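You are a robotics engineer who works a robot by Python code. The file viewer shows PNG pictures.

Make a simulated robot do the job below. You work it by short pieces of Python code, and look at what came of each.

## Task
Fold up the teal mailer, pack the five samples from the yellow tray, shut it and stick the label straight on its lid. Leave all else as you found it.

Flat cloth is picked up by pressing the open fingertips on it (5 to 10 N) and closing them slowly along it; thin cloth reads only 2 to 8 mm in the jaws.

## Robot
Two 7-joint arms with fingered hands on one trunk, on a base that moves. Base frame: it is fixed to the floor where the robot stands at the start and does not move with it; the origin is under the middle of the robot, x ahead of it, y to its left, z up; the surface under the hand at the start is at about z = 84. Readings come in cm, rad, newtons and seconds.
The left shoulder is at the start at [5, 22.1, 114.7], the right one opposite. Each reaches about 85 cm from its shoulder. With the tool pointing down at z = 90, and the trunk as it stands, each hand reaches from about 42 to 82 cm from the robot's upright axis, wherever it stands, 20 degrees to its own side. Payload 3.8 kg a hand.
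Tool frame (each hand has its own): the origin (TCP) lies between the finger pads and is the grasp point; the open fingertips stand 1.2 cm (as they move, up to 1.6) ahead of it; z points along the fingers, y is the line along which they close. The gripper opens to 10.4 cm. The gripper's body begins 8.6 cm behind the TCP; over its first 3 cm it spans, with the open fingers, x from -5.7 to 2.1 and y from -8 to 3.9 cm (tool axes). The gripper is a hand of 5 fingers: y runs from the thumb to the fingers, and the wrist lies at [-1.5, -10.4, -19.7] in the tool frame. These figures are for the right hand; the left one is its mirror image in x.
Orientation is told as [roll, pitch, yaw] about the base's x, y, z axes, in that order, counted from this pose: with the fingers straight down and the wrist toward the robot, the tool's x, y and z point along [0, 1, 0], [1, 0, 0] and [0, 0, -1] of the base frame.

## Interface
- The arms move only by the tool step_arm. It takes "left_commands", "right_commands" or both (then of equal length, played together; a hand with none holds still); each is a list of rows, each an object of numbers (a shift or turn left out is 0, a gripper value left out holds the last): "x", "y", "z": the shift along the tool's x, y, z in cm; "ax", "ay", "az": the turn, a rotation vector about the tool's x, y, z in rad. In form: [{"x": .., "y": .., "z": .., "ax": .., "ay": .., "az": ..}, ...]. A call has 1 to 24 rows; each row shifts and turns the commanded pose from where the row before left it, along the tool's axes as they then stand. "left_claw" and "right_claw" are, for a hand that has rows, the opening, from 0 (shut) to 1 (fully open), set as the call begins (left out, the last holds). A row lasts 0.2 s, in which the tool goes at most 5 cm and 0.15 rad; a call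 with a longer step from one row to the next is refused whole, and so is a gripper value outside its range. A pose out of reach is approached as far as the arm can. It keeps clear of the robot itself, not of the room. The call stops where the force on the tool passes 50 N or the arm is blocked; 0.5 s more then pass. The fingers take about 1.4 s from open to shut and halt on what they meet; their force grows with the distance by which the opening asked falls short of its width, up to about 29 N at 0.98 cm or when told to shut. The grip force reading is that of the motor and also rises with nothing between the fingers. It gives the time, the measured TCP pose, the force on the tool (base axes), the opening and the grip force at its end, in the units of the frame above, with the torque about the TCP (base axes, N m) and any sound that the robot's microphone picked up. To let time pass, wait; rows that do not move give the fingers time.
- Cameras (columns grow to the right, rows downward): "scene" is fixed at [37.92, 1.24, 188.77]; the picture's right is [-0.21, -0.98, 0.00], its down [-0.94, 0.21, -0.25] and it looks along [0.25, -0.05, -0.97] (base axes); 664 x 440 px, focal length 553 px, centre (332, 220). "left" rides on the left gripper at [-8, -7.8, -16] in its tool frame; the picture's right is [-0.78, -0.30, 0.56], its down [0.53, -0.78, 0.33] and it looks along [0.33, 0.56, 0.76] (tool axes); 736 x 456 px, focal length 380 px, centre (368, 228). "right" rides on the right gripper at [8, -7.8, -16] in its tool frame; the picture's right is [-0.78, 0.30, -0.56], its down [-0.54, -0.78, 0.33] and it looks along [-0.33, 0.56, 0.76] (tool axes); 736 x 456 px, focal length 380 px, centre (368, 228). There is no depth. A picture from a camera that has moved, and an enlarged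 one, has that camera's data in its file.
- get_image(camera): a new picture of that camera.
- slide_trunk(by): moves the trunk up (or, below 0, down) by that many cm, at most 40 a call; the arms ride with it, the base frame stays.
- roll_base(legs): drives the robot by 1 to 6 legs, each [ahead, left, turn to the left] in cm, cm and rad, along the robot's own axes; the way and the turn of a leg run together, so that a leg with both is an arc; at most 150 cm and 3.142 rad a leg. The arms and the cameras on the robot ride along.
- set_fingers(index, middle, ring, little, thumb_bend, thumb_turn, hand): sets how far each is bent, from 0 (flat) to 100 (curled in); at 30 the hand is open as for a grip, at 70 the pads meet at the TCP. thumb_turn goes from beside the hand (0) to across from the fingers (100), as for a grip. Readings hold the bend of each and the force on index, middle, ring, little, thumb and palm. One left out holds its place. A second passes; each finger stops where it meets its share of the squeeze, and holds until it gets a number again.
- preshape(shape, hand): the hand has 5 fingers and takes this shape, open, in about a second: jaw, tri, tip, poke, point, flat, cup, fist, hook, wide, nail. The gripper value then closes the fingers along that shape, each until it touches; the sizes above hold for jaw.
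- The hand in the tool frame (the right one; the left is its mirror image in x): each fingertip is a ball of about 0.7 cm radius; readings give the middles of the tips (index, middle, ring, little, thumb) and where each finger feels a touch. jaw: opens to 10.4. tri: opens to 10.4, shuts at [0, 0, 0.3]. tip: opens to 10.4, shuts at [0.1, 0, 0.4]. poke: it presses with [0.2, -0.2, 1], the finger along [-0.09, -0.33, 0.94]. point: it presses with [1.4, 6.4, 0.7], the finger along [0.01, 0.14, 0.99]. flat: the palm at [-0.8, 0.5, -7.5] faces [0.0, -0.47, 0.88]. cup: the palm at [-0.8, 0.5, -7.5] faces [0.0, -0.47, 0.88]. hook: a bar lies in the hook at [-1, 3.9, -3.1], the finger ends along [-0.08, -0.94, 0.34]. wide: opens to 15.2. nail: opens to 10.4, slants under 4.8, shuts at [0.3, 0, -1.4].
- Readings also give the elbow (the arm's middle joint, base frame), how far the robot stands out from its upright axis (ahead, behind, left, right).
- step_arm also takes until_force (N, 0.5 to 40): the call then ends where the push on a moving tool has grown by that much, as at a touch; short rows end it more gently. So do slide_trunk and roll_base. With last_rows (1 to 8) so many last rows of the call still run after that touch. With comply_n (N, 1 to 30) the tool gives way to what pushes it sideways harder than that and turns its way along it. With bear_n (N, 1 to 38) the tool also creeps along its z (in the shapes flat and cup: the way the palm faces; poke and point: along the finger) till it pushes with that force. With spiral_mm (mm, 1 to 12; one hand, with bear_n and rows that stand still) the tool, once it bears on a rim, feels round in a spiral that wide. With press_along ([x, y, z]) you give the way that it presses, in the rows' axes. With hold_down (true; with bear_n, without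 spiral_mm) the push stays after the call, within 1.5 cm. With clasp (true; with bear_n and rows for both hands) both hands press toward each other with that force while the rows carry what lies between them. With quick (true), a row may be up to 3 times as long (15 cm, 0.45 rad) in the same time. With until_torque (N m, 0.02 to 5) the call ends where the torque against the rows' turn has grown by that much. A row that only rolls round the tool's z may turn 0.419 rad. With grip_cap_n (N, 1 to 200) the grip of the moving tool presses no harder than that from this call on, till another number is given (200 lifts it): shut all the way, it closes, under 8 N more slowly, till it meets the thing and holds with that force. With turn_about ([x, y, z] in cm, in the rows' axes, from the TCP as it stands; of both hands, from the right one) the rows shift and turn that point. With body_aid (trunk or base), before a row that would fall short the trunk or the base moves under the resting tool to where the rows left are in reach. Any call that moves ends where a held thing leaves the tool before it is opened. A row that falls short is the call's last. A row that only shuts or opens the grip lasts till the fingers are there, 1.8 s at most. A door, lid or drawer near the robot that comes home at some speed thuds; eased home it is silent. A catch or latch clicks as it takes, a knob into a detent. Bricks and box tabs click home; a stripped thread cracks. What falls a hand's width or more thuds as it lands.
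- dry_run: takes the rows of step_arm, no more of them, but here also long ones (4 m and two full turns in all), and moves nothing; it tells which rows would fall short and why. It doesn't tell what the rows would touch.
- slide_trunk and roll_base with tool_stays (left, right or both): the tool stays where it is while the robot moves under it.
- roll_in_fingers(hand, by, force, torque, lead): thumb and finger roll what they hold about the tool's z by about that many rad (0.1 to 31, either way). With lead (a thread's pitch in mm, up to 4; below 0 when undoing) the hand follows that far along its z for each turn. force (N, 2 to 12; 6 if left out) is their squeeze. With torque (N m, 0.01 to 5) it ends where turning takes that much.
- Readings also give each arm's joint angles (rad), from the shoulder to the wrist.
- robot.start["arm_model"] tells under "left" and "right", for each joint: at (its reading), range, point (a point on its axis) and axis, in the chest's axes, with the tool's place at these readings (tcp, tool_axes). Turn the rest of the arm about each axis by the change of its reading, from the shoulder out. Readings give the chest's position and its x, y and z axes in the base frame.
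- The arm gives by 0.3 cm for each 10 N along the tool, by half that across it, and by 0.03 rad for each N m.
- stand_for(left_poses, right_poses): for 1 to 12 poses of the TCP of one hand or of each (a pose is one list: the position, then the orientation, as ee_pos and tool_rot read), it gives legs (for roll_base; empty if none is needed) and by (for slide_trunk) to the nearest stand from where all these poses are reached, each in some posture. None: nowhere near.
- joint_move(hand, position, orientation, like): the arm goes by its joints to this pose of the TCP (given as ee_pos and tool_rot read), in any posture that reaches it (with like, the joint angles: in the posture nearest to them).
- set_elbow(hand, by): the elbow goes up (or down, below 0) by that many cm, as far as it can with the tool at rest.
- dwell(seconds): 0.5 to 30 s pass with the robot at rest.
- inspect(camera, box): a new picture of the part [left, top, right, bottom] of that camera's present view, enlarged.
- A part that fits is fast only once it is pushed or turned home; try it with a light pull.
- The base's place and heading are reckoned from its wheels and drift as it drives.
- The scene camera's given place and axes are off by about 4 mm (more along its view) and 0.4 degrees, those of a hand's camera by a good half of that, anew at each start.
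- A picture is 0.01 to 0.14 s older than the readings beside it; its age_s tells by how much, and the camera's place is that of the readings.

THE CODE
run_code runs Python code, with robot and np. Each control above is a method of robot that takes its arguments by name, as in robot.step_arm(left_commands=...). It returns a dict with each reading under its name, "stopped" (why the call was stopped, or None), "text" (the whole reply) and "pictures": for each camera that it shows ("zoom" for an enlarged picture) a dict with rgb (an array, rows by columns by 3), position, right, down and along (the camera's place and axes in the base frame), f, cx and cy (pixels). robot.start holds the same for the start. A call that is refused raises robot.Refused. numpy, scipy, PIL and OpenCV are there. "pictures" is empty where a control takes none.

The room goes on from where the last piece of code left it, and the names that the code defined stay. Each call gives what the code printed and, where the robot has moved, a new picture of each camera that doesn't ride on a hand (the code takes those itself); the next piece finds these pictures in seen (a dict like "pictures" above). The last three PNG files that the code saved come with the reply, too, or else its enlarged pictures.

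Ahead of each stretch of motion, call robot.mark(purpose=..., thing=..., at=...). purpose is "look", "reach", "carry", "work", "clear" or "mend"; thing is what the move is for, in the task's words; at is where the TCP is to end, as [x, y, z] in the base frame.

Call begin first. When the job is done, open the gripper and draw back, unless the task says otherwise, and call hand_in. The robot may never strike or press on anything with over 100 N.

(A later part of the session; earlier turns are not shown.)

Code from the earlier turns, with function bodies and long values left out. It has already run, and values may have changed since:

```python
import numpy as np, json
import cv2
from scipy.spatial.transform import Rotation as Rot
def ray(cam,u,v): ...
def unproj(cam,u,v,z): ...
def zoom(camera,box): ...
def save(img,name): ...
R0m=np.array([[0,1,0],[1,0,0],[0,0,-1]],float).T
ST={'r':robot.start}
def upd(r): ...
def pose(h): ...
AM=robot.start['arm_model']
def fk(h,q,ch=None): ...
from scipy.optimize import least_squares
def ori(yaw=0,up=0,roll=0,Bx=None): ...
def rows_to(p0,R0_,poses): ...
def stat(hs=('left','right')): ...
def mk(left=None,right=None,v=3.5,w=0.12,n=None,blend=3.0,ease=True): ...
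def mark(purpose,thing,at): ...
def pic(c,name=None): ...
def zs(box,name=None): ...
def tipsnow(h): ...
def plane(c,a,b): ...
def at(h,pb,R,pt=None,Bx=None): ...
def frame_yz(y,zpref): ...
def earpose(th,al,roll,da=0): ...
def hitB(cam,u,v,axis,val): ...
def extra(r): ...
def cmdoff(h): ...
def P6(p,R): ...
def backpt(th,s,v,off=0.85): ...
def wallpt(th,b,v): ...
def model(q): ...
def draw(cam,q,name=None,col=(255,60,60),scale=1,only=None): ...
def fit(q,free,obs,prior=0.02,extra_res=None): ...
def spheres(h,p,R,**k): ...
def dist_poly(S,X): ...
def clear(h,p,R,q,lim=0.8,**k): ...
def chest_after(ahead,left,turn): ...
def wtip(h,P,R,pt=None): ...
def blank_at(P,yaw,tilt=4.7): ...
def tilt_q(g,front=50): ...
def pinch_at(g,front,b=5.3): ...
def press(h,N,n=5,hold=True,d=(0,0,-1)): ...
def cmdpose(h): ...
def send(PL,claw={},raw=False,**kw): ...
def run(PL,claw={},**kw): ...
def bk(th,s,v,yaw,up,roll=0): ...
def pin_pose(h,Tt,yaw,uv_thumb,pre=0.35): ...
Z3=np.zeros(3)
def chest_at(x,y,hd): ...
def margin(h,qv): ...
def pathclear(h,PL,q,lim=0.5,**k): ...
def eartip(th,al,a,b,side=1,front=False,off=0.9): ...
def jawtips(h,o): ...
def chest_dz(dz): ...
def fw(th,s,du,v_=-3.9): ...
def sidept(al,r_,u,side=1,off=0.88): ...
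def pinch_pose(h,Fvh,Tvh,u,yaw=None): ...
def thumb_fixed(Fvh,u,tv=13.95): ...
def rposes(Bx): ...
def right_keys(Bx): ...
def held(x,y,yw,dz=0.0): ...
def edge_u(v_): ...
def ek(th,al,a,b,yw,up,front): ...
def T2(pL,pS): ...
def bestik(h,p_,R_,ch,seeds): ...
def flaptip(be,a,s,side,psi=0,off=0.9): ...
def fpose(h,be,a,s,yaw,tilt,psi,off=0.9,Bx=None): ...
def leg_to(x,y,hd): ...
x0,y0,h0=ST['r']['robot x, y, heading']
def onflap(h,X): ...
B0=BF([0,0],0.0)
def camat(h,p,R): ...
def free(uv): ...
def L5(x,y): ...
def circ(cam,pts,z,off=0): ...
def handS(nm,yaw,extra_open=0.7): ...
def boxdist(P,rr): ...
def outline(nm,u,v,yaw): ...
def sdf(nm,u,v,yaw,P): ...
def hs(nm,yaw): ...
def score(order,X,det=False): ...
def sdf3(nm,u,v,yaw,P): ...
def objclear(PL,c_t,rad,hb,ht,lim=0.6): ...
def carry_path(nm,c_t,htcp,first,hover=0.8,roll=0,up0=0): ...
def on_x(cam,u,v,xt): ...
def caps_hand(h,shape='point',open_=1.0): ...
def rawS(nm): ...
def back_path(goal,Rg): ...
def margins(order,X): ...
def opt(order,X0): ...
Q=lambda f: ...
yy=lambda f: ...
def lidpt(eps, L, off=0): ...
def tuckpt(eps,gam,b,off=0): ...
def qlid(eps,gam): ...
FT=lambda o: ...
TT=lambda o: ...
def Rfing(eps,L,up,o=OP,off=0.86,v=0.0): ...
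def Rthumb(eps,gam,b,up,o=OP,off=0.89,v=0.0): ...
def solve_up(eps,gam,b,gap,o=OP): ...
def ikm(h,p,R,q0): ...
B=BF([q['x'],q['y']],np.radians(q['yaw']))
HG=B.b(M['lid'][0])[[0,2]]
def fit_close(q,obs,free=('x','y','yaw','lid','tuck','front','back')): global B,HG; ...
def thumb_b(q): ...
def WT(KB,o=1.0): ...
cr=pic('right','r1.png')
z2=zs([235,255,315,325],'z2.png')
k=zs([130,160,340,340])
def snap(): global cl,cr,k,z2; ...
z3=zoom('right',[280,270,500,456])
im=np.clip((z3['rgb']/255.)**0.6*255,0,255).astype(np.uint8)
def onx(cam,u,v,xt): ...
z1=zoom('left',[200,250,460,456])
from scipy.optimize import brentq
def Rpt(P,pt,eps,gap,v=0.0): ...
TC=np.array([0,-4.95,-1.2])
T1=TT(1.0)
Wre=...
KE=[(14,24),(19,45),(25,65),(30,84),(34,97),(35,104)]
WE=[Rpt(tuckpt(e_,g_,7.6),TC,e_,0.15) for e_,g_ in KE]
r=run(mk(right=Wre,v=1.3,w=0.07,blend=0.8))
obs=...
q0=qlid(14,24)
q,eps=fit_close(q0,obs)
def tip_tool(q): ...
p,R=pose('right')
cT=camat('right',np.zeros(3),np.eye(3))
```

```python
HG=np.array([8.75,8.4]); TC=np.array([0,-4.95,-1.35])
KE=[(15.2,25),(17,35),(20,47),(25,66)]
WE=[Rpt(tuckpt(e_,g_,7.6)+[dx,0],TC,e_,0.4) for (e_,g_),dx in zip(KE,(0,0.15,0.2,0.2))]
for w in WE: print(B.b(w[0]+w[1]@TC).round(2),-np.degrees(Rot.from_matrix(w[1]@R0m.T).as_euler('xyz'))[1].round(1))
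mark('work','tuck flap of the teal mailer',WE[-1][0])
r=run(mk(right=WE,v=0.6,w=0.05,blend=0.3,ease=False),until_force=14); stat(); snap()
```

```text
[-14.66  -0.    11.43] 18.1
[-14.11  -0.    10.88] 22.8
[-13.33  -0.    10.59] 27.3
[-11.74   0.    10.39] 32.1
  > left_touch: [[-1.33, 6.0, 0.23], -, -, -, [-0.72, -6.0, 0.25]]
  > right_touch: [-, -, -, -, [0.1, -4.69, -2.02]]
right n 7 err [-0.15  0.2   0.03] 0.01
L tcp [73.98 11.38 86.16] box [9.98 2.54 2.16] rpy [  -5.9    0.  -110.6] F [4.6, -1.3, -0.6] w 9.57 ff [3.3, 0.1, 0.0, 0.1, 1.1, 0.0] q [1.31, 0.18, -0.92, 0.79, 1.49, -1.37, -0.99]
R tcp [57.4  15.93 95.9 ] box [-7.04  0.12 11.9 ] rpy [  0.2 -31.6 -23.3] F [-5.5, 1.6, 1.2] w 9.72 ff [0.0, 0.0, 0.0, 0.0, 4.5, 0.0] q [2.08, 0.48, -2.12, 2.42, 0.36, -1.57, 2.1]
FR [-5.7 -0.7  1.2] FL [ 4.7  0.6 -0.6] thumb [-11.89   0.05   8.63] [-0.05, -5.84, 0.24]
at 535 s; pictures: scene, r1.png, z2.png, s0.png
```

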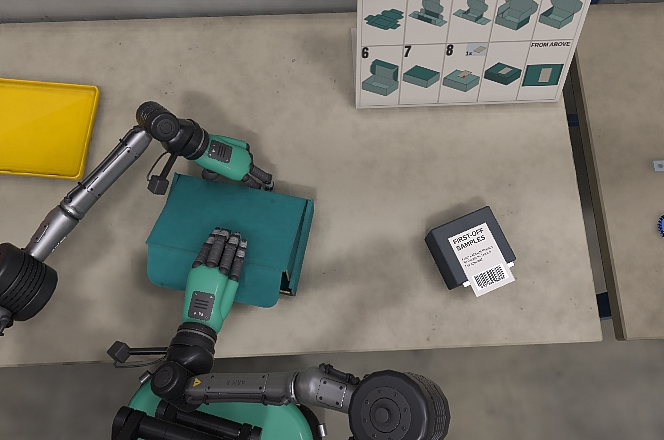

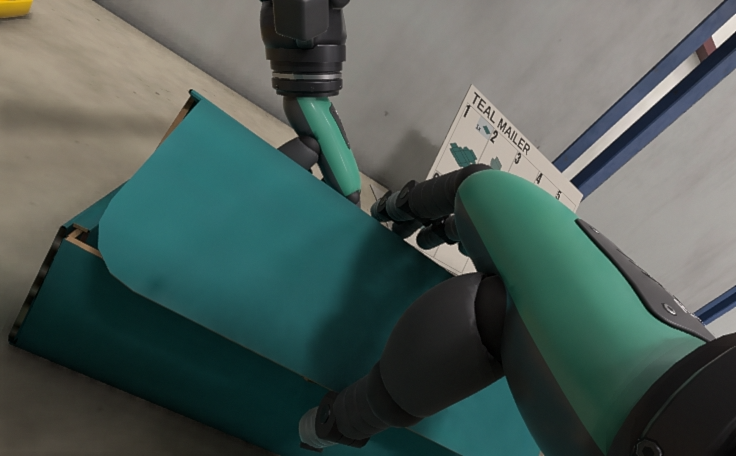

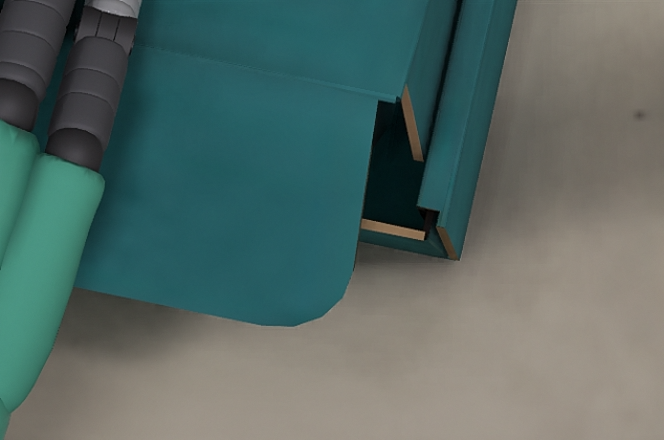

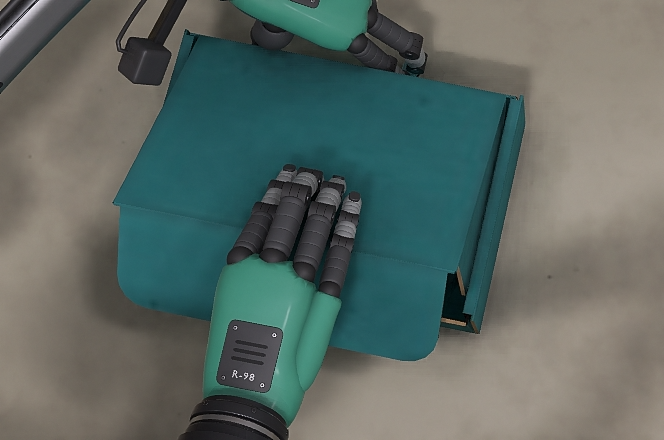

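```python
obs=[(z2,'lid',2,398,102),(z2,'tuck',7,378,101),(z2,'tuck',6,355,270),(z2,'tuck',4,282,326),(z2,'front',2,425,236),(z2,'base',3,458,261),(cr,'lid',1,190,91),(cr,'base',0,10,342),(cr,'front',1,70,240),(cr,'tuck',3,130,287),(k,'lid',1,113,203),(k,'back',1,187,31),(k,'back',2,522,97)]
q,eps=fit_close(qlid(26,65),obs); tip_tool(q); save(draw(cr,q,only=['lid','tuck','front']),'r1.png')
p,R=pose('right'); print('touch',B.b(p+R@[0.1,-4.69,-2.02]).round(2),'thumb',B.b(p+R@ST['r']['right_fingertips'][4]).round(2))
print('notch',[B.b(unproj(cr,*uv,92.3)).round(2) for uv in ((305,379),)])
WU=B.b(model(q)['front'][1])[0]
def Rth(u,h_,a): return at('right',[u,0,h_],ori(0,a,0),T1)
SS=[(WU-1.9,9.0,33),(WU-0.4,9.25,33),(WU+0.35,9.25,29),(WU+0.45,9.25,21),(WU+0.35,9.25,14),(WU-0.1,9.4,7)]
def predict(w):
    # state with the tuck's edge in the thumb's joint, and the lid angle that fingers/palm allow
    X=B.b(w[0]+w[1]@[0,-4.72,-2.0])[[0,2]]; s=least_squares(lambda x:tuckpt(x[0],x[1],7.6)-X,[30,90]).x
    x=B.b(w[0]+w[1]@FT(1.0))[[0,2]]-HG; ef=brentq(lambda e:x@[np.sin(np.radians(e)),np.cos(np.radians(e))]-0.9,-10,70)
    return s.round(1),round(ef,1)
for s_ in SS:
    w=Rth(*s_); st,ef=predict(w); e_=min(st[0],ef); print(np.round(s_,2),st,'fingers allow',ef,clear('right',*w,qlid(e_,st[1] if e_==st[0] else 103),0.5,shape='jaw',open_=1))
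r=robot.dry_run(right_commands=rows_to(*pose('right'),[Rth(*s_) for s_ in SS])); print(r['text'][:60])
```

```text
{'x': 64.05, 'y': 12.77, 'yaw': -23.73, 'lid': 65.5, 'tuck': 66.59, 'front': 86.98, 'back': 88.9} res cm [0.08 0.11 0.16 0.11 0.16 0.11 0.14 0.06 0.32 0.1  0.15 0.31 0.27]
eps 25.6 gam 66.6 hinge [8.56 8.4 ] front top [-8.83  8.29] crease [-6.32 15.53] tip [-12.06  10.55]
tuck tip in tool [-0.18 -4.71 -1.31]
touch [-12.41   0.27  11.16] thumb [-12.21   0.13   8.63]
notch [array([-10.09,   0.94,   8.3 ])]
[-10.73   9.    33.  ] [31.1 76.1] fingers allow 32.2 {'finger-lid': 0.2, 'thumb-tuck': -0.3}
[-9.23  9.25 33.  ] [35.2 88.7] fingers allow 37.7 {'thumb-front': 0.2, 'finger-lid': 0.5, 'thumb-tuck': -0.3}
[-8.48  9.25 29.  ] [37.  96.1] fingers allow 38.6 {'thumb-front': 0.1, 'finger-lid': 0.3, 'thumb-tuck': -0.4}
[-8.38  9.25 21.  ] [37.7 99.7] fingers allow 33.5 {'thumb-front': 0.2, 'finger-lid': -0.0, 'palm-lid': 0.1, 'thumb-tuck': -0.1, 'palm-tuck': 0.1}
[-8.48  9.25 14.  ] [ 37.9 101.4] fingers allow 25.0 {'thumb-front': 0.2, 'thumb-lid': -0.1, 'finger-lid': 0.0, 'thumb-tuck': -0.2}
[-8.93  9.4   7.  ] [ 37.8 100.1] fingers allow 13.6 {'thumb-front': 0.3, 'thumb-lid': -0.0, 'finger-lid': 0.0, 'thumb-tuck': -0.0}
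every row is in reach
right fingertips at the last pose, as
at 537 s; pictures: scene, r1.png
```

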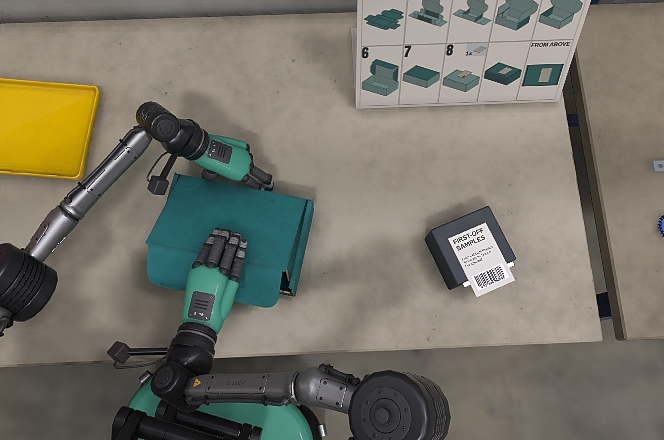

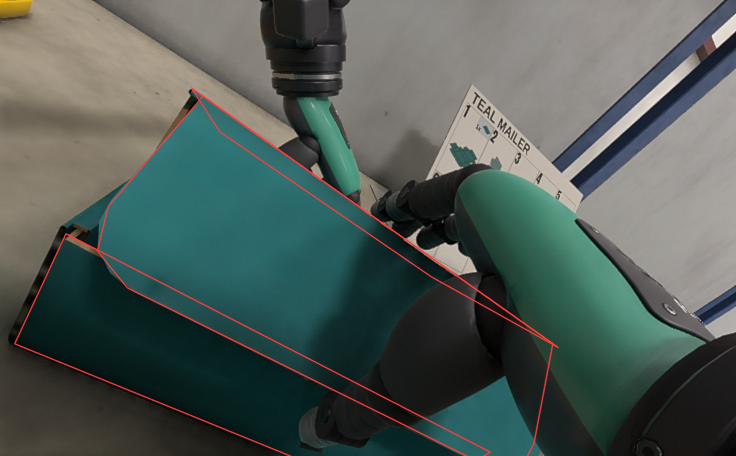

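```python
W=[Rth(*s_) for s_ in SS]
r=run(mk(right=W[:3]+[Rth(WU+0.5,9.25,24)],v=0.7,w=0.05,blend=0.4,ease=False),until_force=14); stat(); snap()
```

```text
> left_touch: [[-1.37, 5.04, 0.53], -, -, -, [-0.88, -5.63, 0.2]]
  > right_touch: [-, -, -, -, [0.26, -4.63, -2.09]]
right n 8 err [-0.12 -0.06  0.03] 0.01
L tcp [73.96 11.36 86.15] box [9.64 2.7  2.15] rpy [-5.800e+00 -1.000e-01 -1.106e+02] F [2.3, -1.6, -0.3] w 9.1 ff [2.2, 0.1, 0.1, 0.0, 1.0, 0.1] q [1.31, 0.18, -0.92, 0.79, 1.49, -1.37, -0.99]
R tcp [61.17 13.92 95.92] box [-3.1  -0.11 11.92] rpy [ -0.2 -24.5 -23.4] F [-2.3, 0.9, 1.5] w 9.49 ff [0.0, 0.0, 0.1, 0.0, 2.8, 0.1] q [2.1, 0.52, -2.06, 2.26, 0.54, -1.36, 1.95]
FR [-2.5 -0.1  1.5] FL [ 2.7 -0.5 -0.3] thumb [-8.23 -0.02  9.33] [0.11, -5.74, 0.23]
at 542 s; pictures: scene, r1.png, z2.png, s0.png
```

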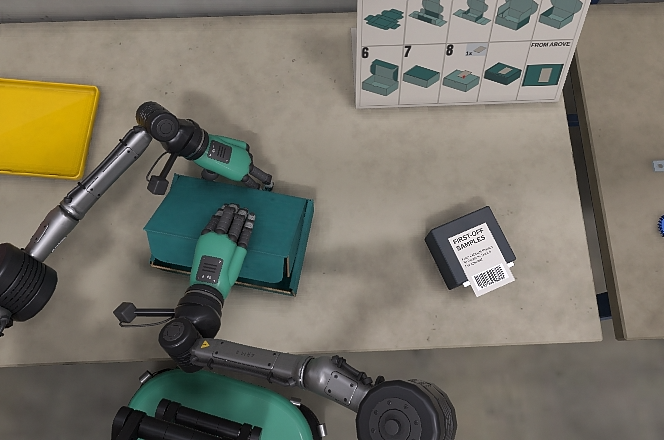

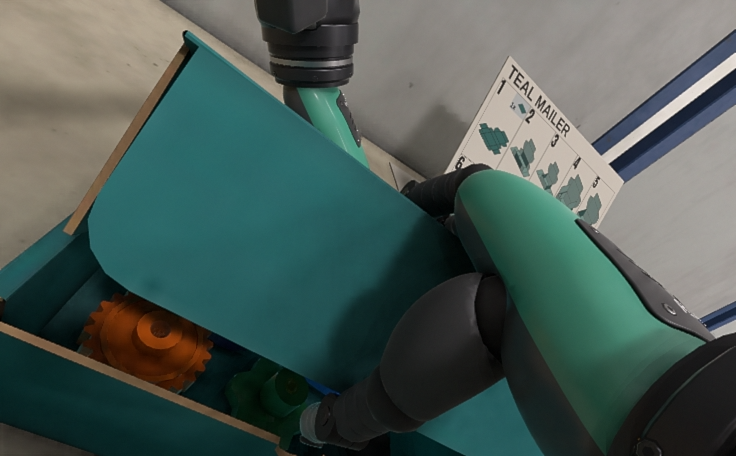

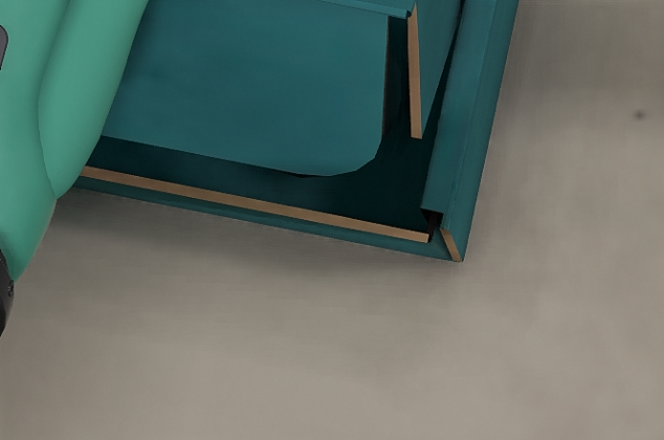

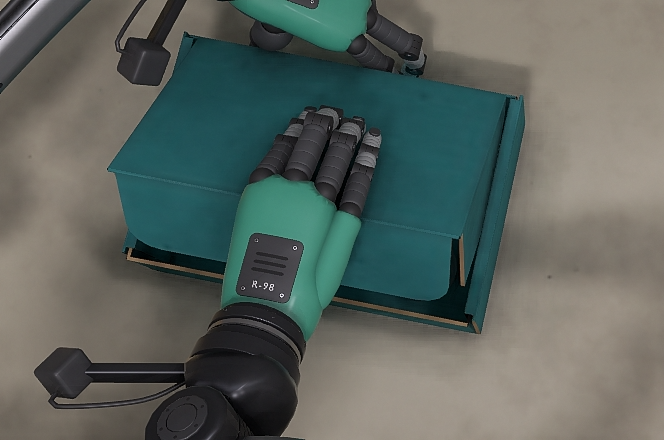

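```python
obs=[(k,'lid',2,460,238),(z2,'tuck',6,381,143),(z2,'tuck',4,325,176),(z2,'front',2,429,238),(z2,'base',3,462,262),(cr,'lid',1,186,32),(cr,'tuck',3,107,274),(cr,'dL',6,70,232),(k,'lid',1,108,168),(k,'back',1,186,33),(k,'back',2,522,97),(k,'front',1,128,256)]
q,eps=fit_close(qlid(35,100),obs); tip_tool(q)
WU=B.b(model(q)['front'][1])[0]; p,R=pose('right'); print('thumb',B.b(p+R@ST['r']['right_fingertips'][4]).round(2),WU)
W=[Rth(WU+0.35,9.25,19),Rth(WU+0.3,9.25,13)]
r=run(mk(right=W,v=0.7,w=0.035,blend=0.2,ease=False),until_force=12); stat(); snap()
```

```text
{'x': 63.97, 'y': 12.83, 'yaw': -23.5, 'lid': 55.07, 'tuck': 99.03, 'front': 87.91, 'back': 88.16} res cm [0.1  0.07 0.47 0.08 0.02 0.17 0.52 0.21 0.25 0.31 0.32 0.06]
eps 36.8 gam 99.0 hinge [8.66 8.4 ] front top [-8.7   8.29] crease [-4.55 18.27] tip [-8.09 11.55]
tuck tip in tool [ 0.12 -4.79 -1.77]
thumb [-8.13 -0.02  9.33] -8.695599135692701
  > left_touch: [[-1.44, 5.1, 0.42], -, -, -, [-0.83, -5.63, 0.24]]
  > right_touch: [[0.56, 5.67, 0.5], [-1.08, 5.83, 0.62], [-2.71, 5.52, 0.25], -, [0.05, -5.15, -1.35]]
right n 6 err [ 0.27 -0.08  0.77] 0.03
L tcp [73.94 11.41 86.16] box [9.71 2.67 2.16] rpy [-5.800e+00 -1.000e-01 -1.107e+02] F [2.4, -0.5, -0.6] w 9.2 ff [2.0, 0.0, 0.1, 0.1, 0.6, 0.0] q [1.31, 0.19, -0.92, 0.81, 1.49, -1.38, -0.98]
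R tcp [61.78 13.82 95.6 ] box [-2.4   0.03 11.6 ] rpy [ -0.1 -14.7 -23.5] F [-2.4, -0.2, 7.8] w 9.3 ff [4.5, 5.9, 1.1, 0.0, 5.1, 0.0] q [2.13, 0.53, -2.02, 2.17, 0.78, -1.25, 1.81]
FR [-2.1 -1.1  7.8] FL [ 2.4  0.5 -0.6] thumb [-8.    0.16 10.07] [0.12, -5.81, 0.06]
at 547 s; pictures: scene, r1.png, z2.png, s0.png
```

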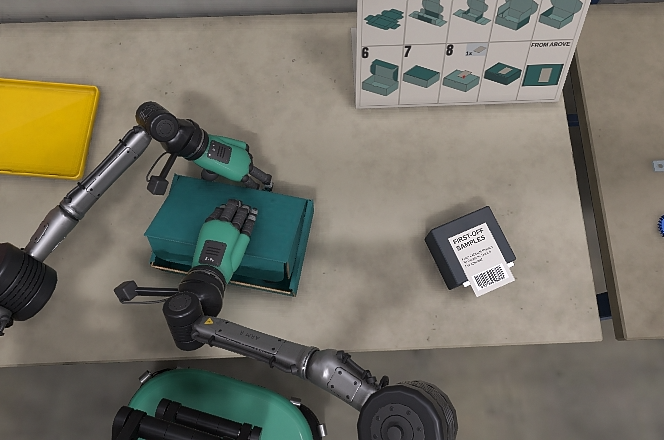

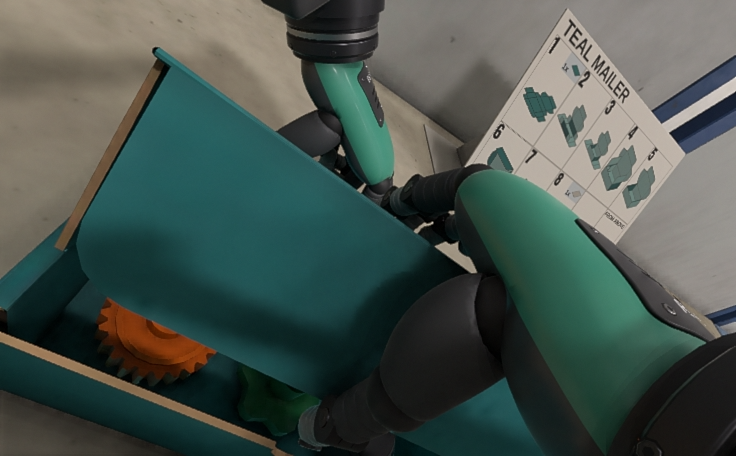

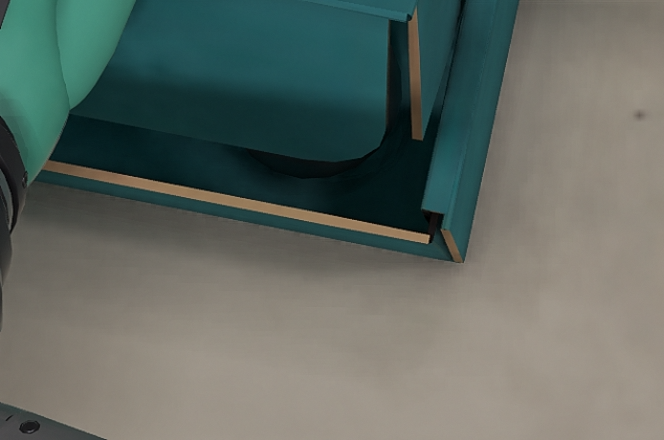

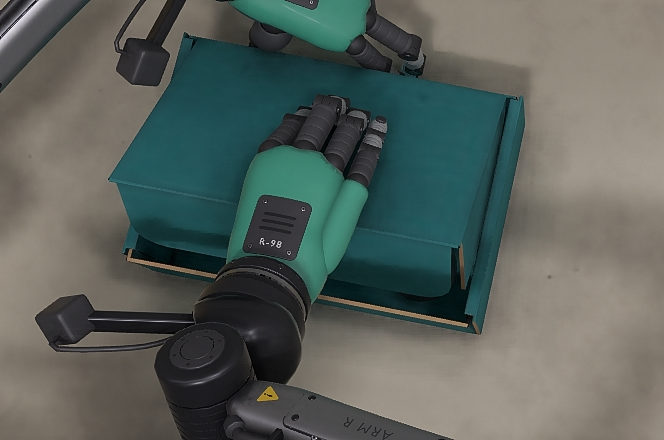

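```python
Wc=W[-1]
W=[Rth(WU+0.25,9.25,a) for a in (11.5,10,8.5,7)]
r=upd(robot.step_arm(right_commands=rows_to(*Wc,W)+[{}],until_force=12)); extra(r); print(r['stopped']); stat(); snap()
```

```text
> left_touch: [[-1.6, 5.09, -1.21], -, -, -, -]
  > right_touch: [[0.47, 4.88, 0.91], -, -, -, [-0.07, -5.34, 0.25]]
None
L tcp [73.79 11.22 86.07] box [9.65 2.44 2.07] rpy [-5.800e+00 -1.000e-01 -1.106e+02] F [0.6, -1.0, -0.5] w 10.26 ff [2.1, 0.1, 0.0, 0.0, 0.3, 0.1] q [1.31, 0.19, -0.92, 0.81, 1.49, -1.38, -0.98]
R tcp [61.6  13.98 94.76] box [-2.63  0.11 10.76] rpy [  0.3  -7.8 -23.9] F [-3.8, 1.3, 6.2] w 9.31 ff [7.4, 0.0, 0.0, 0.1, 4.3, 0.0] q [2.11, 0.53, -1.99, 2.1, 0.93, -1.2, 1.7]
FR [-4.  -0.3  6.2] FL [ 0.9 -0.7 -0.5] thumb [-8.45  0.14  9.87] [-0.01, -5.89, 0.09]
at 551 s; pictures: scene, r1.png, z2.png, s0.png
```

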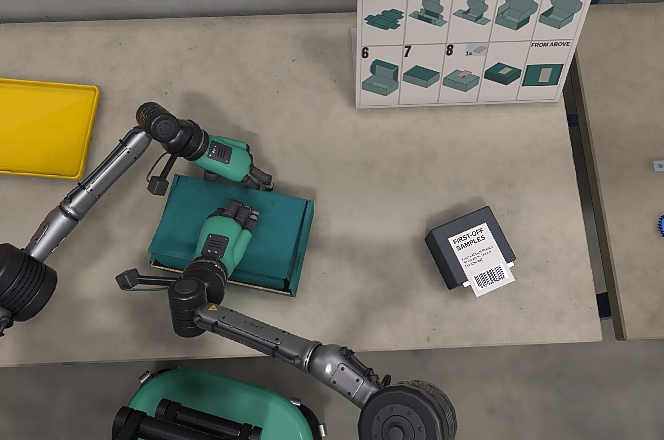

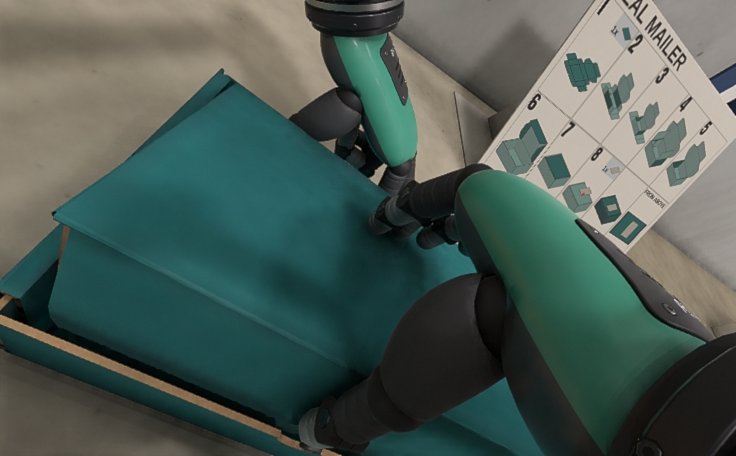

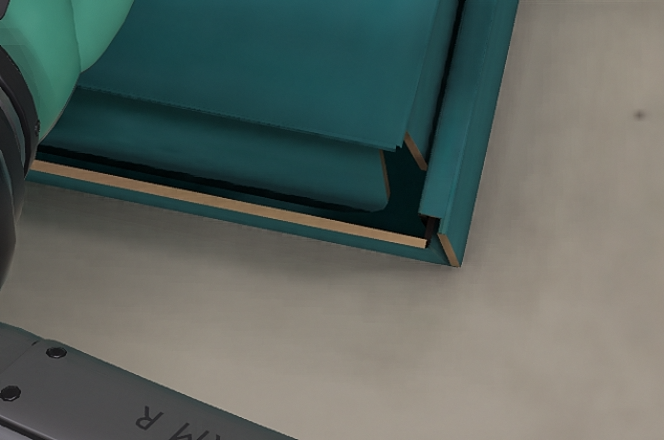

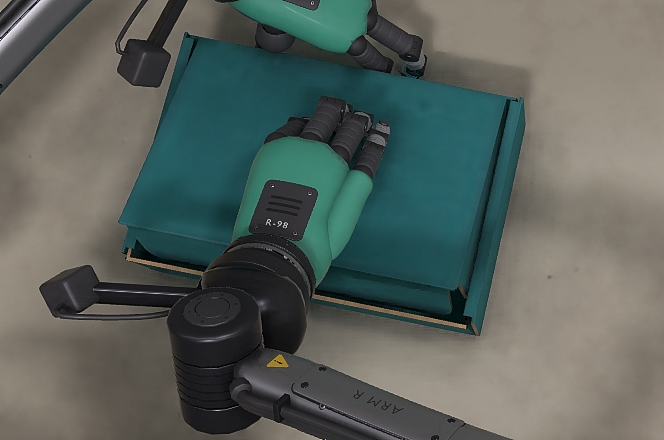

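```python
obs=[(z2,'lid',2,397,149),(z2,'front',2,426,243),(z2,'base',3,460,266),(cr,'lid',1,53,214),(cr,'tuck',0,68,226),(cr,'tuck',1,50,305),(cr,'back',1,222,70),(k,'lid',1,119,223),(k,'back',1,186,34),(k,'back',2,522,99),(k,'front',1,127,259)]
q,eps=fit_close(qlid(20,100),obs)
p,R=pose('right'); ix=B.b(p+R@ST['r']['right_fingertips'][0]); print('index',ix.round(2),ST['r']['right_fingertips'])
W1=[(p+B.R@[-1.0,0,0.9],R),Rfing(eps,10.0,7,1.0,off=1.9),Rfing(eps,13.0,6,1.0,off=1.3),Rfing(eps-2,13.0,6,1.0)]
W2=[Rfing(e_,13.0,4,1.0) for e_ in (12,6,2.0)]
for w in W1+W2: print(B.b(w[0]+w[1]@FT(1)).round(2),B.b(w[0]+w[1]@T1).round(2))
if 12<eps<24:
    mark('work','lid of the teal mailer (press shut)',W2[-1][0])
    r=run(mk(right=W1,v=1.6,w=0.06,blend=0.6))
    r=run(mk(right=W2,v=0.7,w=0.06,blend=0.3,ease=False),until_force=12); stat(); snap()
```

```text
{'x': 63.86, 'y': 12.89, 'yaw': -23.5, 'lid': 72.77, 'tuck': 101.65, 'front': 87.45, 'back': 88.94} res cm [0.05 0.11 0.01 0.1  0.1  0.06 0.21 0.14 0.24 0.38 0.04]
eps 18.3 gam 101.7 hinge [8.55 8.4 ] front top [-8.76  8.29] crease [-7.11 13.58] tip [-7.99  6.03]
index [ 2.6   0.65 10.96] [[0.58, 5.08, 0.5], [-1.16, 5.85, 0.38], [-2.66, 6.01, 0.01], [-4.44, 5.76, -1.92], [-0.01, -5.89, 0.09]]
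[ 2.38 -0.14 12.09] [-9.33  0.14 10.6 ]
[-0.35 -0.2  13.34] [-12.08  -0.    12.03]
[-3.38 -0.2  13.71] [-15.14   0.    12.61]
[-3.68 -0.2  12.87] [-15.44   0.    11.77]
[-3.98 -0.2  11.94] [-15.78  -0.    11.25]
[-4.29 -0.2  10.61] [-16.08  -0.     9.92]
[-4.41 -0.2   9.71] [-16.2    0.     9.02]
  > right_touch: [[0.6, 5.6, 0.91], [-0.98, 5.91, 1.03], -, -, -]
right n 7 err [-0.13 -0.16 -0.04] 0.004
  > right_touch: [-, [-0.89, 6.2, 1.19], -, -, -]
right n 5 err [ 0.26  0.07 -0.01] 0.004
L tcp [73.89 11.29 86.11] box [9.84 2.53 2.11] rpy [  -5.8   -0.2 -110.7] F [-0.1, -0.3, -0.3] w 10.15 ff [0.1, 0.0, 0.0, 0.0, 0.1, 0.1] q [1.31, 0.19, -0.92, 0.81, 1.49, -1.38, -0.98]
R tcp [54.66 17.07 93.67] box [-10.1    0.17   9.67] rpy [ -0.1  -4.1 -23.4] F [0.3, -0.9, 1.3] w 10.35 ff [0.0, 1.7, 0.1, 0.0, 0.0, 0.0] q [2.14, 0.56, -1.98, 2.33, 0.97, -1.31, 1.83]
FR [ 0.6 -0.7  1.3] FL [ 0.  -0.3 -0.3] thumb [-15.94   0.17   9.03] [0.02, -5.87, 0.22]
at 554 s; pictures: scene, r1.png, z2.png, s0.png
```

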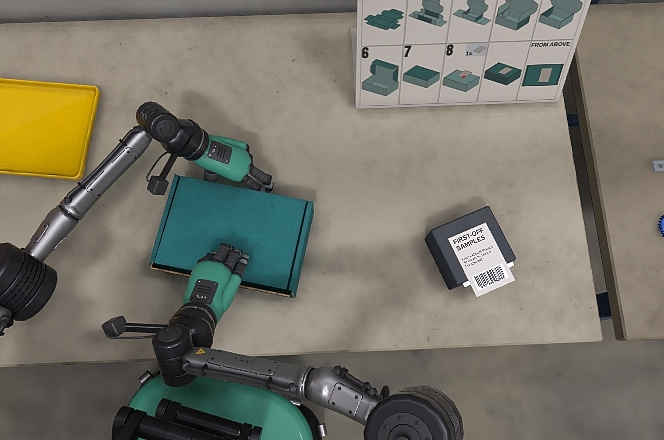

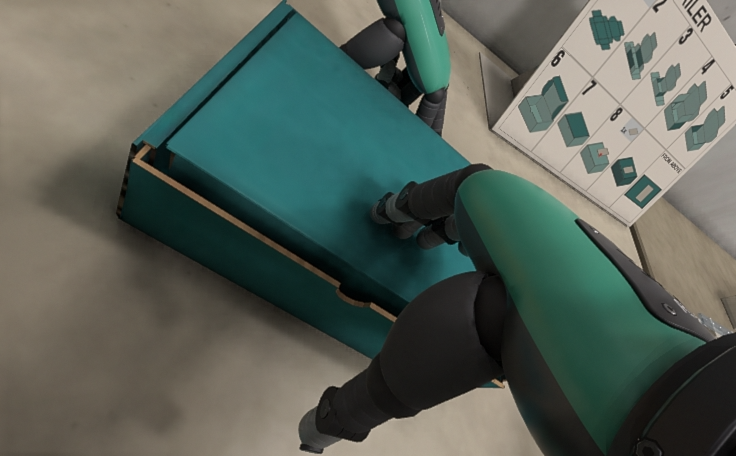

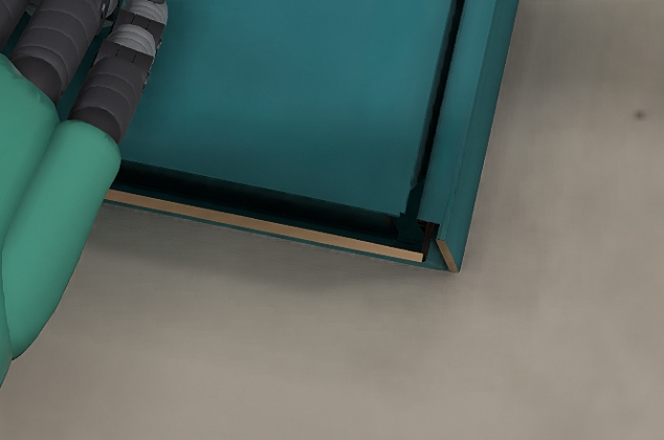

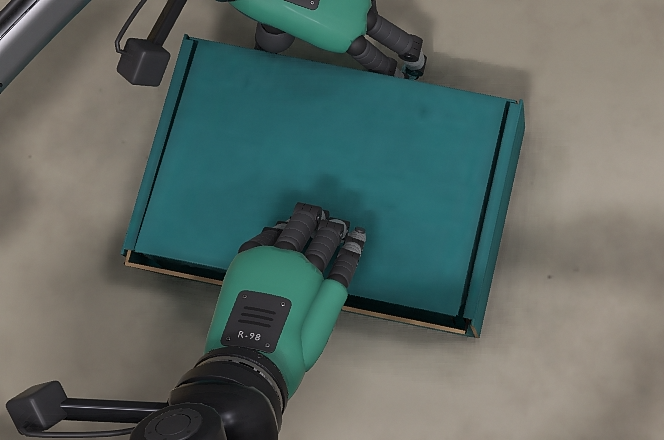

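```python
p,R=pose('right')
r=send({'right':[(p+[0,0,-dz],R) for dz in (0.3,0.55,0.8,1.0,1.2,1.4)]},until_force=5); stat(('right',)); snap()
p,R=pose('right'); print([B.b(p+R@t).round(2) for t in ST['r']['right_fingertips'][:3]])
```

```text
> right_touch: [-, [-0.89, 6.16, 1.17], -, -, -]
  > stopped in row 6 (right hand): the force on the tool changed by as much as was asked; the commanded pose now lies on the row's line, as far along as the tool got
STOPPED stopped in row 6 (right hand): the force on the tool changed by as much as was asked; the commanded pose now lies on the row's line, as far along as the tool got
right n 6 err [-0.21  0.03  0.6 ] 0.005
R tcp [54.45 17.1  92.87] box [-10.3    0.11   8.87] rpy [ -0.1  -4.4 -23.3] F [-1.5, -1.1, 3.7] w 10.35 ff [0.1, 3.1, 0.0, 0.0, 0.0, 0.0] q [2.12, 0.55, -2.0, 2.33, 0.94, -1.31, 1.84]
FR [-0.9 -1.6  3.7] FL [0.4 0.5 0.4] thumb [-16.14   0.1    8.2 ] [0.02, -5.87, 0.22]
[array([-4.55,  0.68,  9.08]), array([-4.31, -0.87,  9.03]), array([-4.3 , -2.53,  9.33])]
at 556 s; pictures: scene, r1.png, z2.png, s0.png
```

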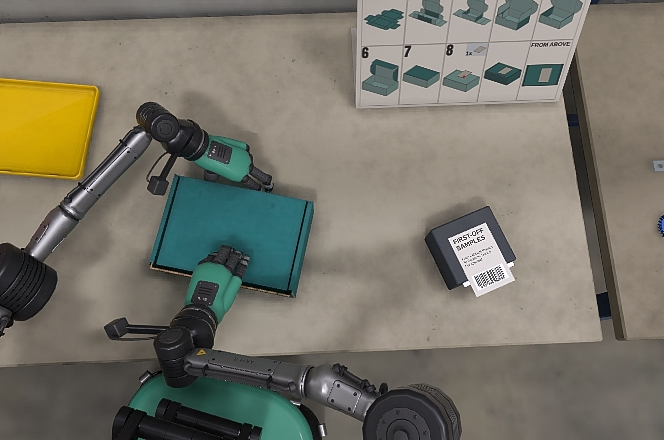

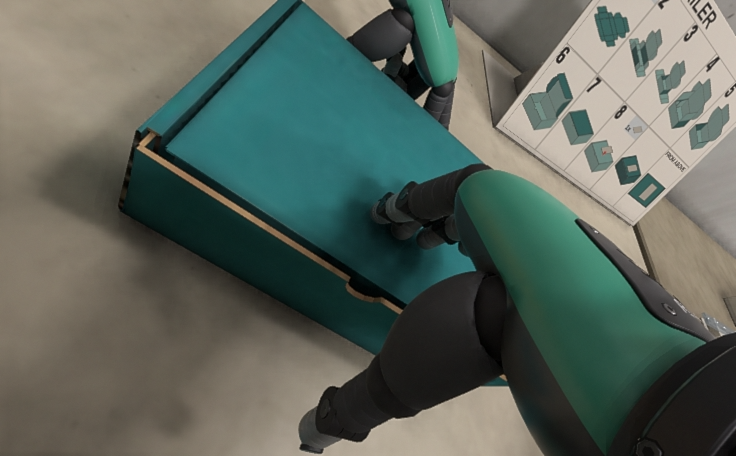

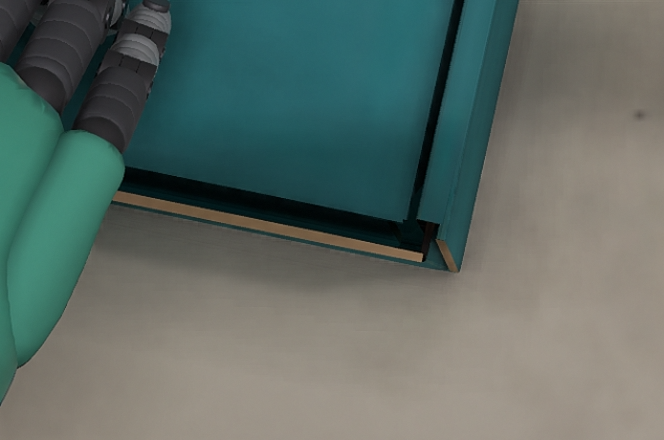

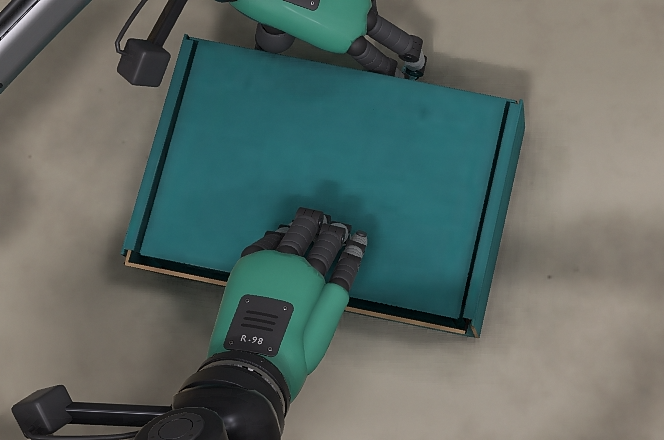

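```python
zl=zs([415,200,530,305],'z1.png'); zh=zs([430,38,575,105],'z2.png'); z3=zoom('right',[560,90,680,230]); save(z3['rgb'],'z3.png')
```

```text
at 556 s; pictures: z1.png, z2.png, z3.png
```

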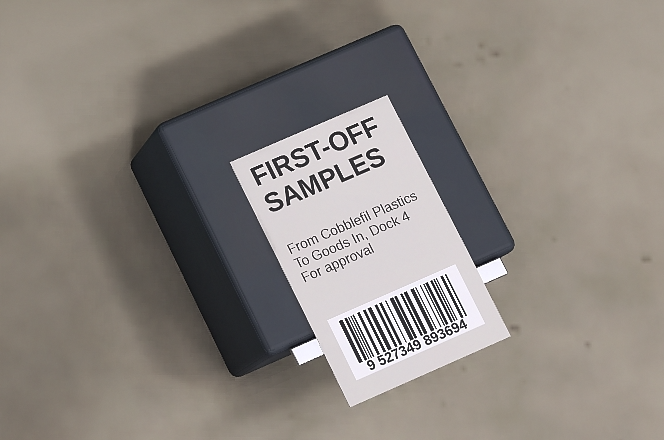

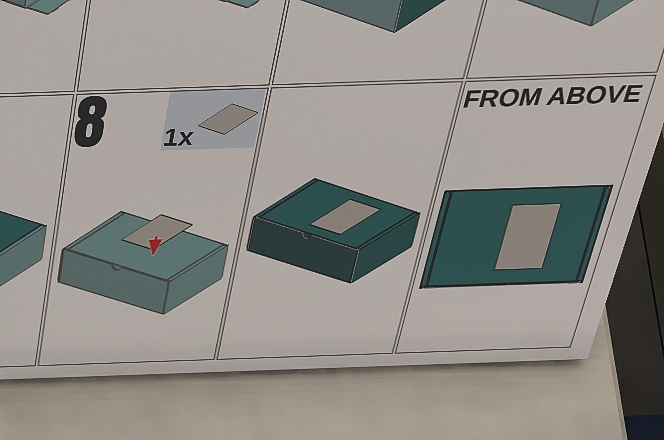

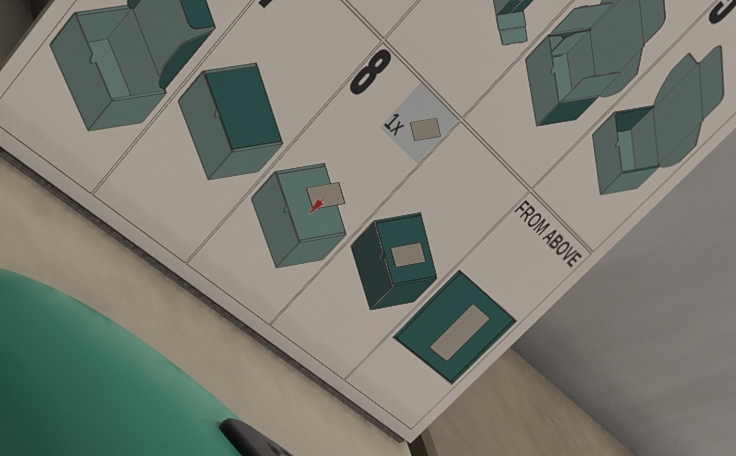

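```python
zh=zs([520,58,568,92],'z2.png')
for z in (91.3,91.8): 
    LC=np.array([unproj(zl,*uv,z) for uv in ((230,162),(387,95),(511,336),(351,407))]); print(z,LC.round(2),[np.linalg.norm(LC[i]-LC[(i+1)%4]).round(2) for i in range(4)],np.degrees(np.arctan2(*(LC[0]+LC[1]-LC[2]-LC[3])[1::-1])).round(1))
print([unproj(zl,*uv,91.5).round(1) for uv in ((160,124),(398,25),(515,250),(270,357),(293,357),(507,266))])
```

```text
91.3 [[ 54.55 -24.85  91.3 ]
 [ 55.96 -32.3   91.3 ]
 [ 44.73 -34.44  91.3 ]
 [ 43.3  -27.    91.3 ]] [np.float64(7.58), np.float64(11.43), np.float64(7.57), np.float64(11.45)] 10.8
91.8 [[ 54.46 -24.72  91.8 ]
 [ 55.87 -32.13  91.8 ]
 [ 44.69 -34.26  91.8 ]
 [ 43.27 -26.86  91.8 ]] [np.float64(7.54), np.float64(11.38), np.float64(7.54), np.float64(11.39)] 10.8
[array([ 56.8, -22.3,  91.5]), array([ 58.9, -33.6,  91.5]), array([ 48.2, -35.6,  91.5]), array([ 46. , -24.2,  91.5]), array([ 45.8, -25.1,  91.5]), array([ 47.6, -35.1,  91.5])]
at 556 s; pictures: z2.png
```

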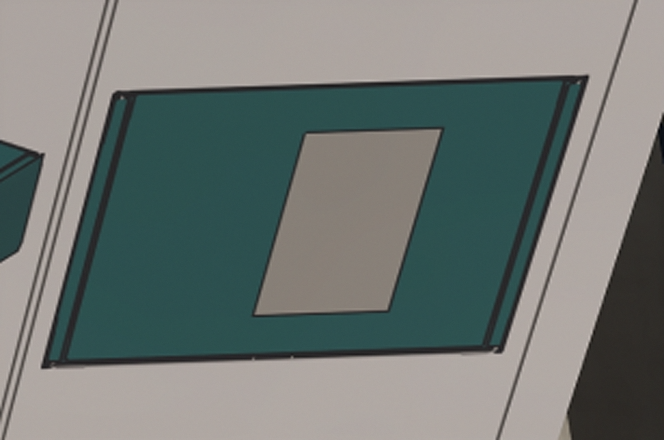

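```python
Hh=cv2.getPerspectiveTransform(np.float32([[115,93],[587,76],[501,351],[43,367]]),np.float32([[8.55,13],[8.55,-13],[-8.55,-13],[-8.55,13]]))
LT=cv2.perspectiveTransform(np.float32([[[304,133],[443,128],[389,311],[253,316],[253,359],[292,357]]]),Hh)[0]; print(LT.round(2),LT[:4].mean(0))
dl=np.array([np.cos(np.radians(10.8)),np.sin(np.radians(10.8)),0]); LC=np.array([unproj(zl,*uv,91.6) for uv in ((230,162),(387,95),(511,336),(351,407))]); ne=(LC[2]+LC[3])/2
print('near end',ne.round(2),'overhang past body',((np.array([47.1,-29.9,91.6])-ne)@dl).round(2))
Rb_=Rot.from_euler('z',-h0).as_matrix(); print('rel base',(Rb_@(ne-[x0,y0,0])).round(1),np.hypot(*(ne[:2]-[x0,y0])))
```

```text
[[ 5.68  1.84]
 [ 5.68 -5.86]
 [-5.72 -5.9 ]
 [-5.73  1.78]
 [-8.51  1.08]
 [-8.47 -1.13]] [-0.02478659 -2.0348656 ]
near end [ 43.99 -30.62  91.6 ] overhang past body 3.19
rel base [ 54.2 -49.1  91.6] 73.12688131928986
at 556 s; pictures: none, as the robot has not moved
```

```python
def ikm(h,p,R,q0,ch=None,nf=60):
    rg=np.array(AM[h]['range'])
    def f(x):
        a,T,_,_=fk(h,x,ch); m=np.minimum(x-rg[:,0],rg[:,1]-x); return np.r_[a-p,20*Rot.from_matrix(T@R.T).as_rotvec(),0.5*np.exp(-4*m),0.01*(x-q0)]
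    s=least_squares(f,np.clip(q0,rg[:,0]+.04,rg[:,1]-.04),bounds=(rg[:,0]+0.03,rg[:,1]-0.03),max_nfev=nf); return s.x,np.linalg.norm(s.fun[:6])
wPick=(ne+0.7*dl,ori(10.8,78,0,B0)); wPlace=at('right',[-5.0,-2.03,11.1],ori(0,64,0),Z3)
wPin=at('left',[5,-2,9.2],ori(-60,20,0),[-0.83,5.85,0.33])
seedR=[np.array([0.3,0.6,-0.2,1.6,0.3,-0.3,0.5]),np.array([1.0,0.4,-1.0,1.6,-0.5,-0.8,1.5]),np.array([0.5,0.5,0,1.6,1.5,0.5,-1.0])]
for bx in ((3,20,-8),(0,14,-5),(5,14,-10),(0,20,-15),(6,18,0),(2,10,0)):
    ch=chest_at(bx[0],bx[1],np.radians(bx[2])); out=[]
    for w in (wPick,wPlace):
        rs=[ikm('right',*w,s_,ch) for s_ in seedR]; rs.sort(key=lambda a:(round(a[1],1),-margin('right',a[0]))); out.append((rs[0][0].round(1).tolist(),round(rs[0][1],1),round(margin('right',rs[0][0]),2)))
    j,e=ikm('left',*wPin,np.array(ST['r']['left_joint angles']),ch)
    print(bx,out,'L',round(e,1),round(margin('left',j),2))
```

```text
(3, 20, -8) [([-0.3, 0.7, 0.4, 1.6, -0.0, 0.9, 0.9], np.float64(0.0), 0.88), ([0.6, 0.1, -1.1, 1.7, -1.2, -1.4, 1.4], np.float64(0.0), 0.55)] L 0.0 0.82
(0, 14, -5) [([-0.3, 0.6, 0.4, 1.7, 0.0, 0.7, 0.7], np.float64(0.0), 0.79), ([0.8, 0.0, -1.2, 1.5, -1.2, -1.5, 1.4], np.float64(0.0), 0.42)] L 0.0 0.54
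(5, 14, -10) [([-0.4, 0.6, 0.4, 1.8, -0.1, 0.8, 0.8], np.float64(0.0), 0.72), ([0.7, -0.0, -1.2, 1.6, -1.2, -1.5, 1.4], np.float64(0.0), 0.39)] L 0.0 0.89
(0, 20, -15) [([0.1, 0.9, -0.1, 1.4, 0.3, 0.8, 0.7], np.float64(0.0), 1.07), ([0.9, 0.1, -1.3, 1.5, -1.0, -1.4, 1.5], np.float64(0.0), 0.45)] L 0.0 0.9
(6, 18, 0) [([-0.4, 0.3, 0.7, 1.7, -0.3, 0.9, 1.1], np.float64(0.0), 0.73), ([0.4, 0.2, -1.0, 1.9, -1.4, -1.4, 1.3], np.float64(0.0), 0.56)] L 0.0 0.71
(2, 10, 0) [([-0.5, 0.4, 0.5, 1.9, -0.2, 0.7, 0.8], np.float64(0.0), 0.62), ([0.7, -0.0, -1.1, 1.5, -1.3, -1.5, 1.4], np.float64(0.0), 0.38)] L 0.0 0.58
at 556 s; pictures: none, as the robot has not moved
```

```python
for bx in ((4,24,-14),(7,26,-16)):
    ch=chest_at(bx[0],bx[1],np.radians(bx[2])); out=[]
    for w,s_ in ((wPick,seedR[0]),(wPlace,np.array([0.6,0.1,-1.1,1.7,1.9,1.4,-1.7]))):
        j,e=ikm('right',*w,s_,ch); out.append((j.round(1).tolist(),round(e,1),round(margin('right',j),2)))
    print(bx,out)
pL,RL=pose('left'); pR,RR=pose('right')
WLu=[(pL+B.R@[1.2,0,1.5],RL),(pL+B.R@[1.8,1.0,10.0],RL),at('left',[8,15,17],ori(-65,5,0),Z3)]
WRu=[(pR+[0,0,3.0],RR),at('right',[-12,-9,17],ori(8,15,0),Z3)]
PL=mk(left=WLu,right=WRu,v=3.0,w=0.1,blend=1.5); qs_=qlid(0,90); pathclear('left',PL,qs_,0.6,shape='tri',open_=1)
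mark('clear','teal mailer (shut)',WRu[-1][0])
r=run(PL); stat()
k=zs([130,160,340,340],'s0.png'); cr=pic('right','r1.png'); cl=pic('left','l1.png')
```

```text
(4, 24, -14) [([-0.1, 0.9, 0.1, 1.4, 0.3, 0.9, 0.8], np.float64(0.0), 1.07), ([0.6, 0.2, -1.1, 1.8, 2.0, 1.3, -1.8], np.float64(0.0), 0.59)]
(7, 26, -16) [([-0.1, 0.9, 0.1, 1.4, 0.2, 1.0, 0.8], np.float64(0.0), 1.01), ([0.5, 0.2, -1.1, 1.9, 1.9, 1.3, -1.8], np.float64(0.0), 0.62)]
DRY: right hand would fall short: row 6, 7, 8, 9 (row 6: joint 4 at its end (1 is at the shoulder); short by 0.4 cm and 0.017 rad; the last pose is in reach with the trunk moved by 10.0 cm; with body_aid the robot looks for a place from which the rows are in reach)
Traceback (most recent call last):
  File "code283", line 11, in <module>
    r=run(PL); stat()
  File "code66", line 23, in run
    if not chk(PL): raise RuntimeError('dry run failed')
                    ^^^^^^^^^^^^^^^^^^^^^^^^^^^^^^^^^^^^
RuntimeError: dry run failed
at 556 s; pictures: scene
```

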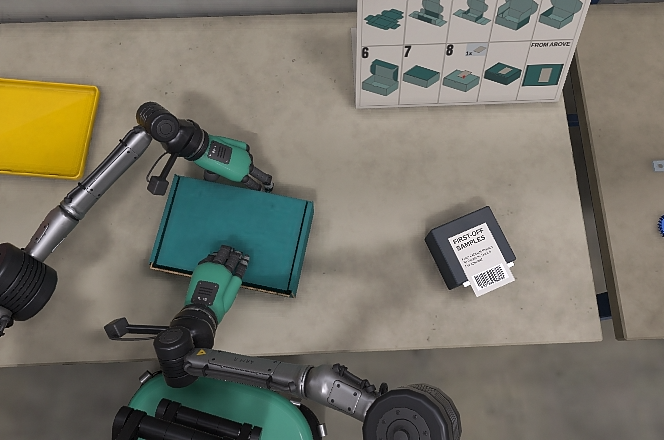

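```python
WRu=[(pR+[0,0,3.0],RR),at('right',[-8,-6,16],ori(6,8,0),Z3)]
PL=mk(left=WLu,right=WRu,v=3.0,w=0.1,blend=1.5)
mark('clear','teal mailer (shut)',WRu[-1][0])
r=run(PL); stat()
k=zs([130,160,340,340],'s0.png'); cr=pic('right','r1.png'); cl=pic('left','l1.png')
```

```text
left n 9 err [0.07 0.15 0.14] 0.009
right n 9 err [-0.11 -0.14 -0.07] 0.013
L tcp [ 77.24  23.61 101.14] box [ 8.   15.17 17.14] rpy [  0.5  -4.9 -88.6] F [-0.1, -1.1, 1.0] w 10.15 ff [0.1, 0.0, 0.1, 0.0, 0.0, 0.1] q [1.26, 0.7, -0.73, 1.53, 1.47, -1.39, -0.43]
R tcp [54.02 10.44 99.93] box [-8.04 -6.17 15.93] rpy [  0.3  -7.4 -17.9] F [-0.3, -0.7, -0.1] w 10.35 ff [0.0, 0.1, 0.0, 0.0, 0.0, 0.0] q [2.27, 0.89, -1.96, 2.39, 1.05, -1.18, 1.47]
at 558 s; pictures: scene, s0.png, r1.png, l1.png
```

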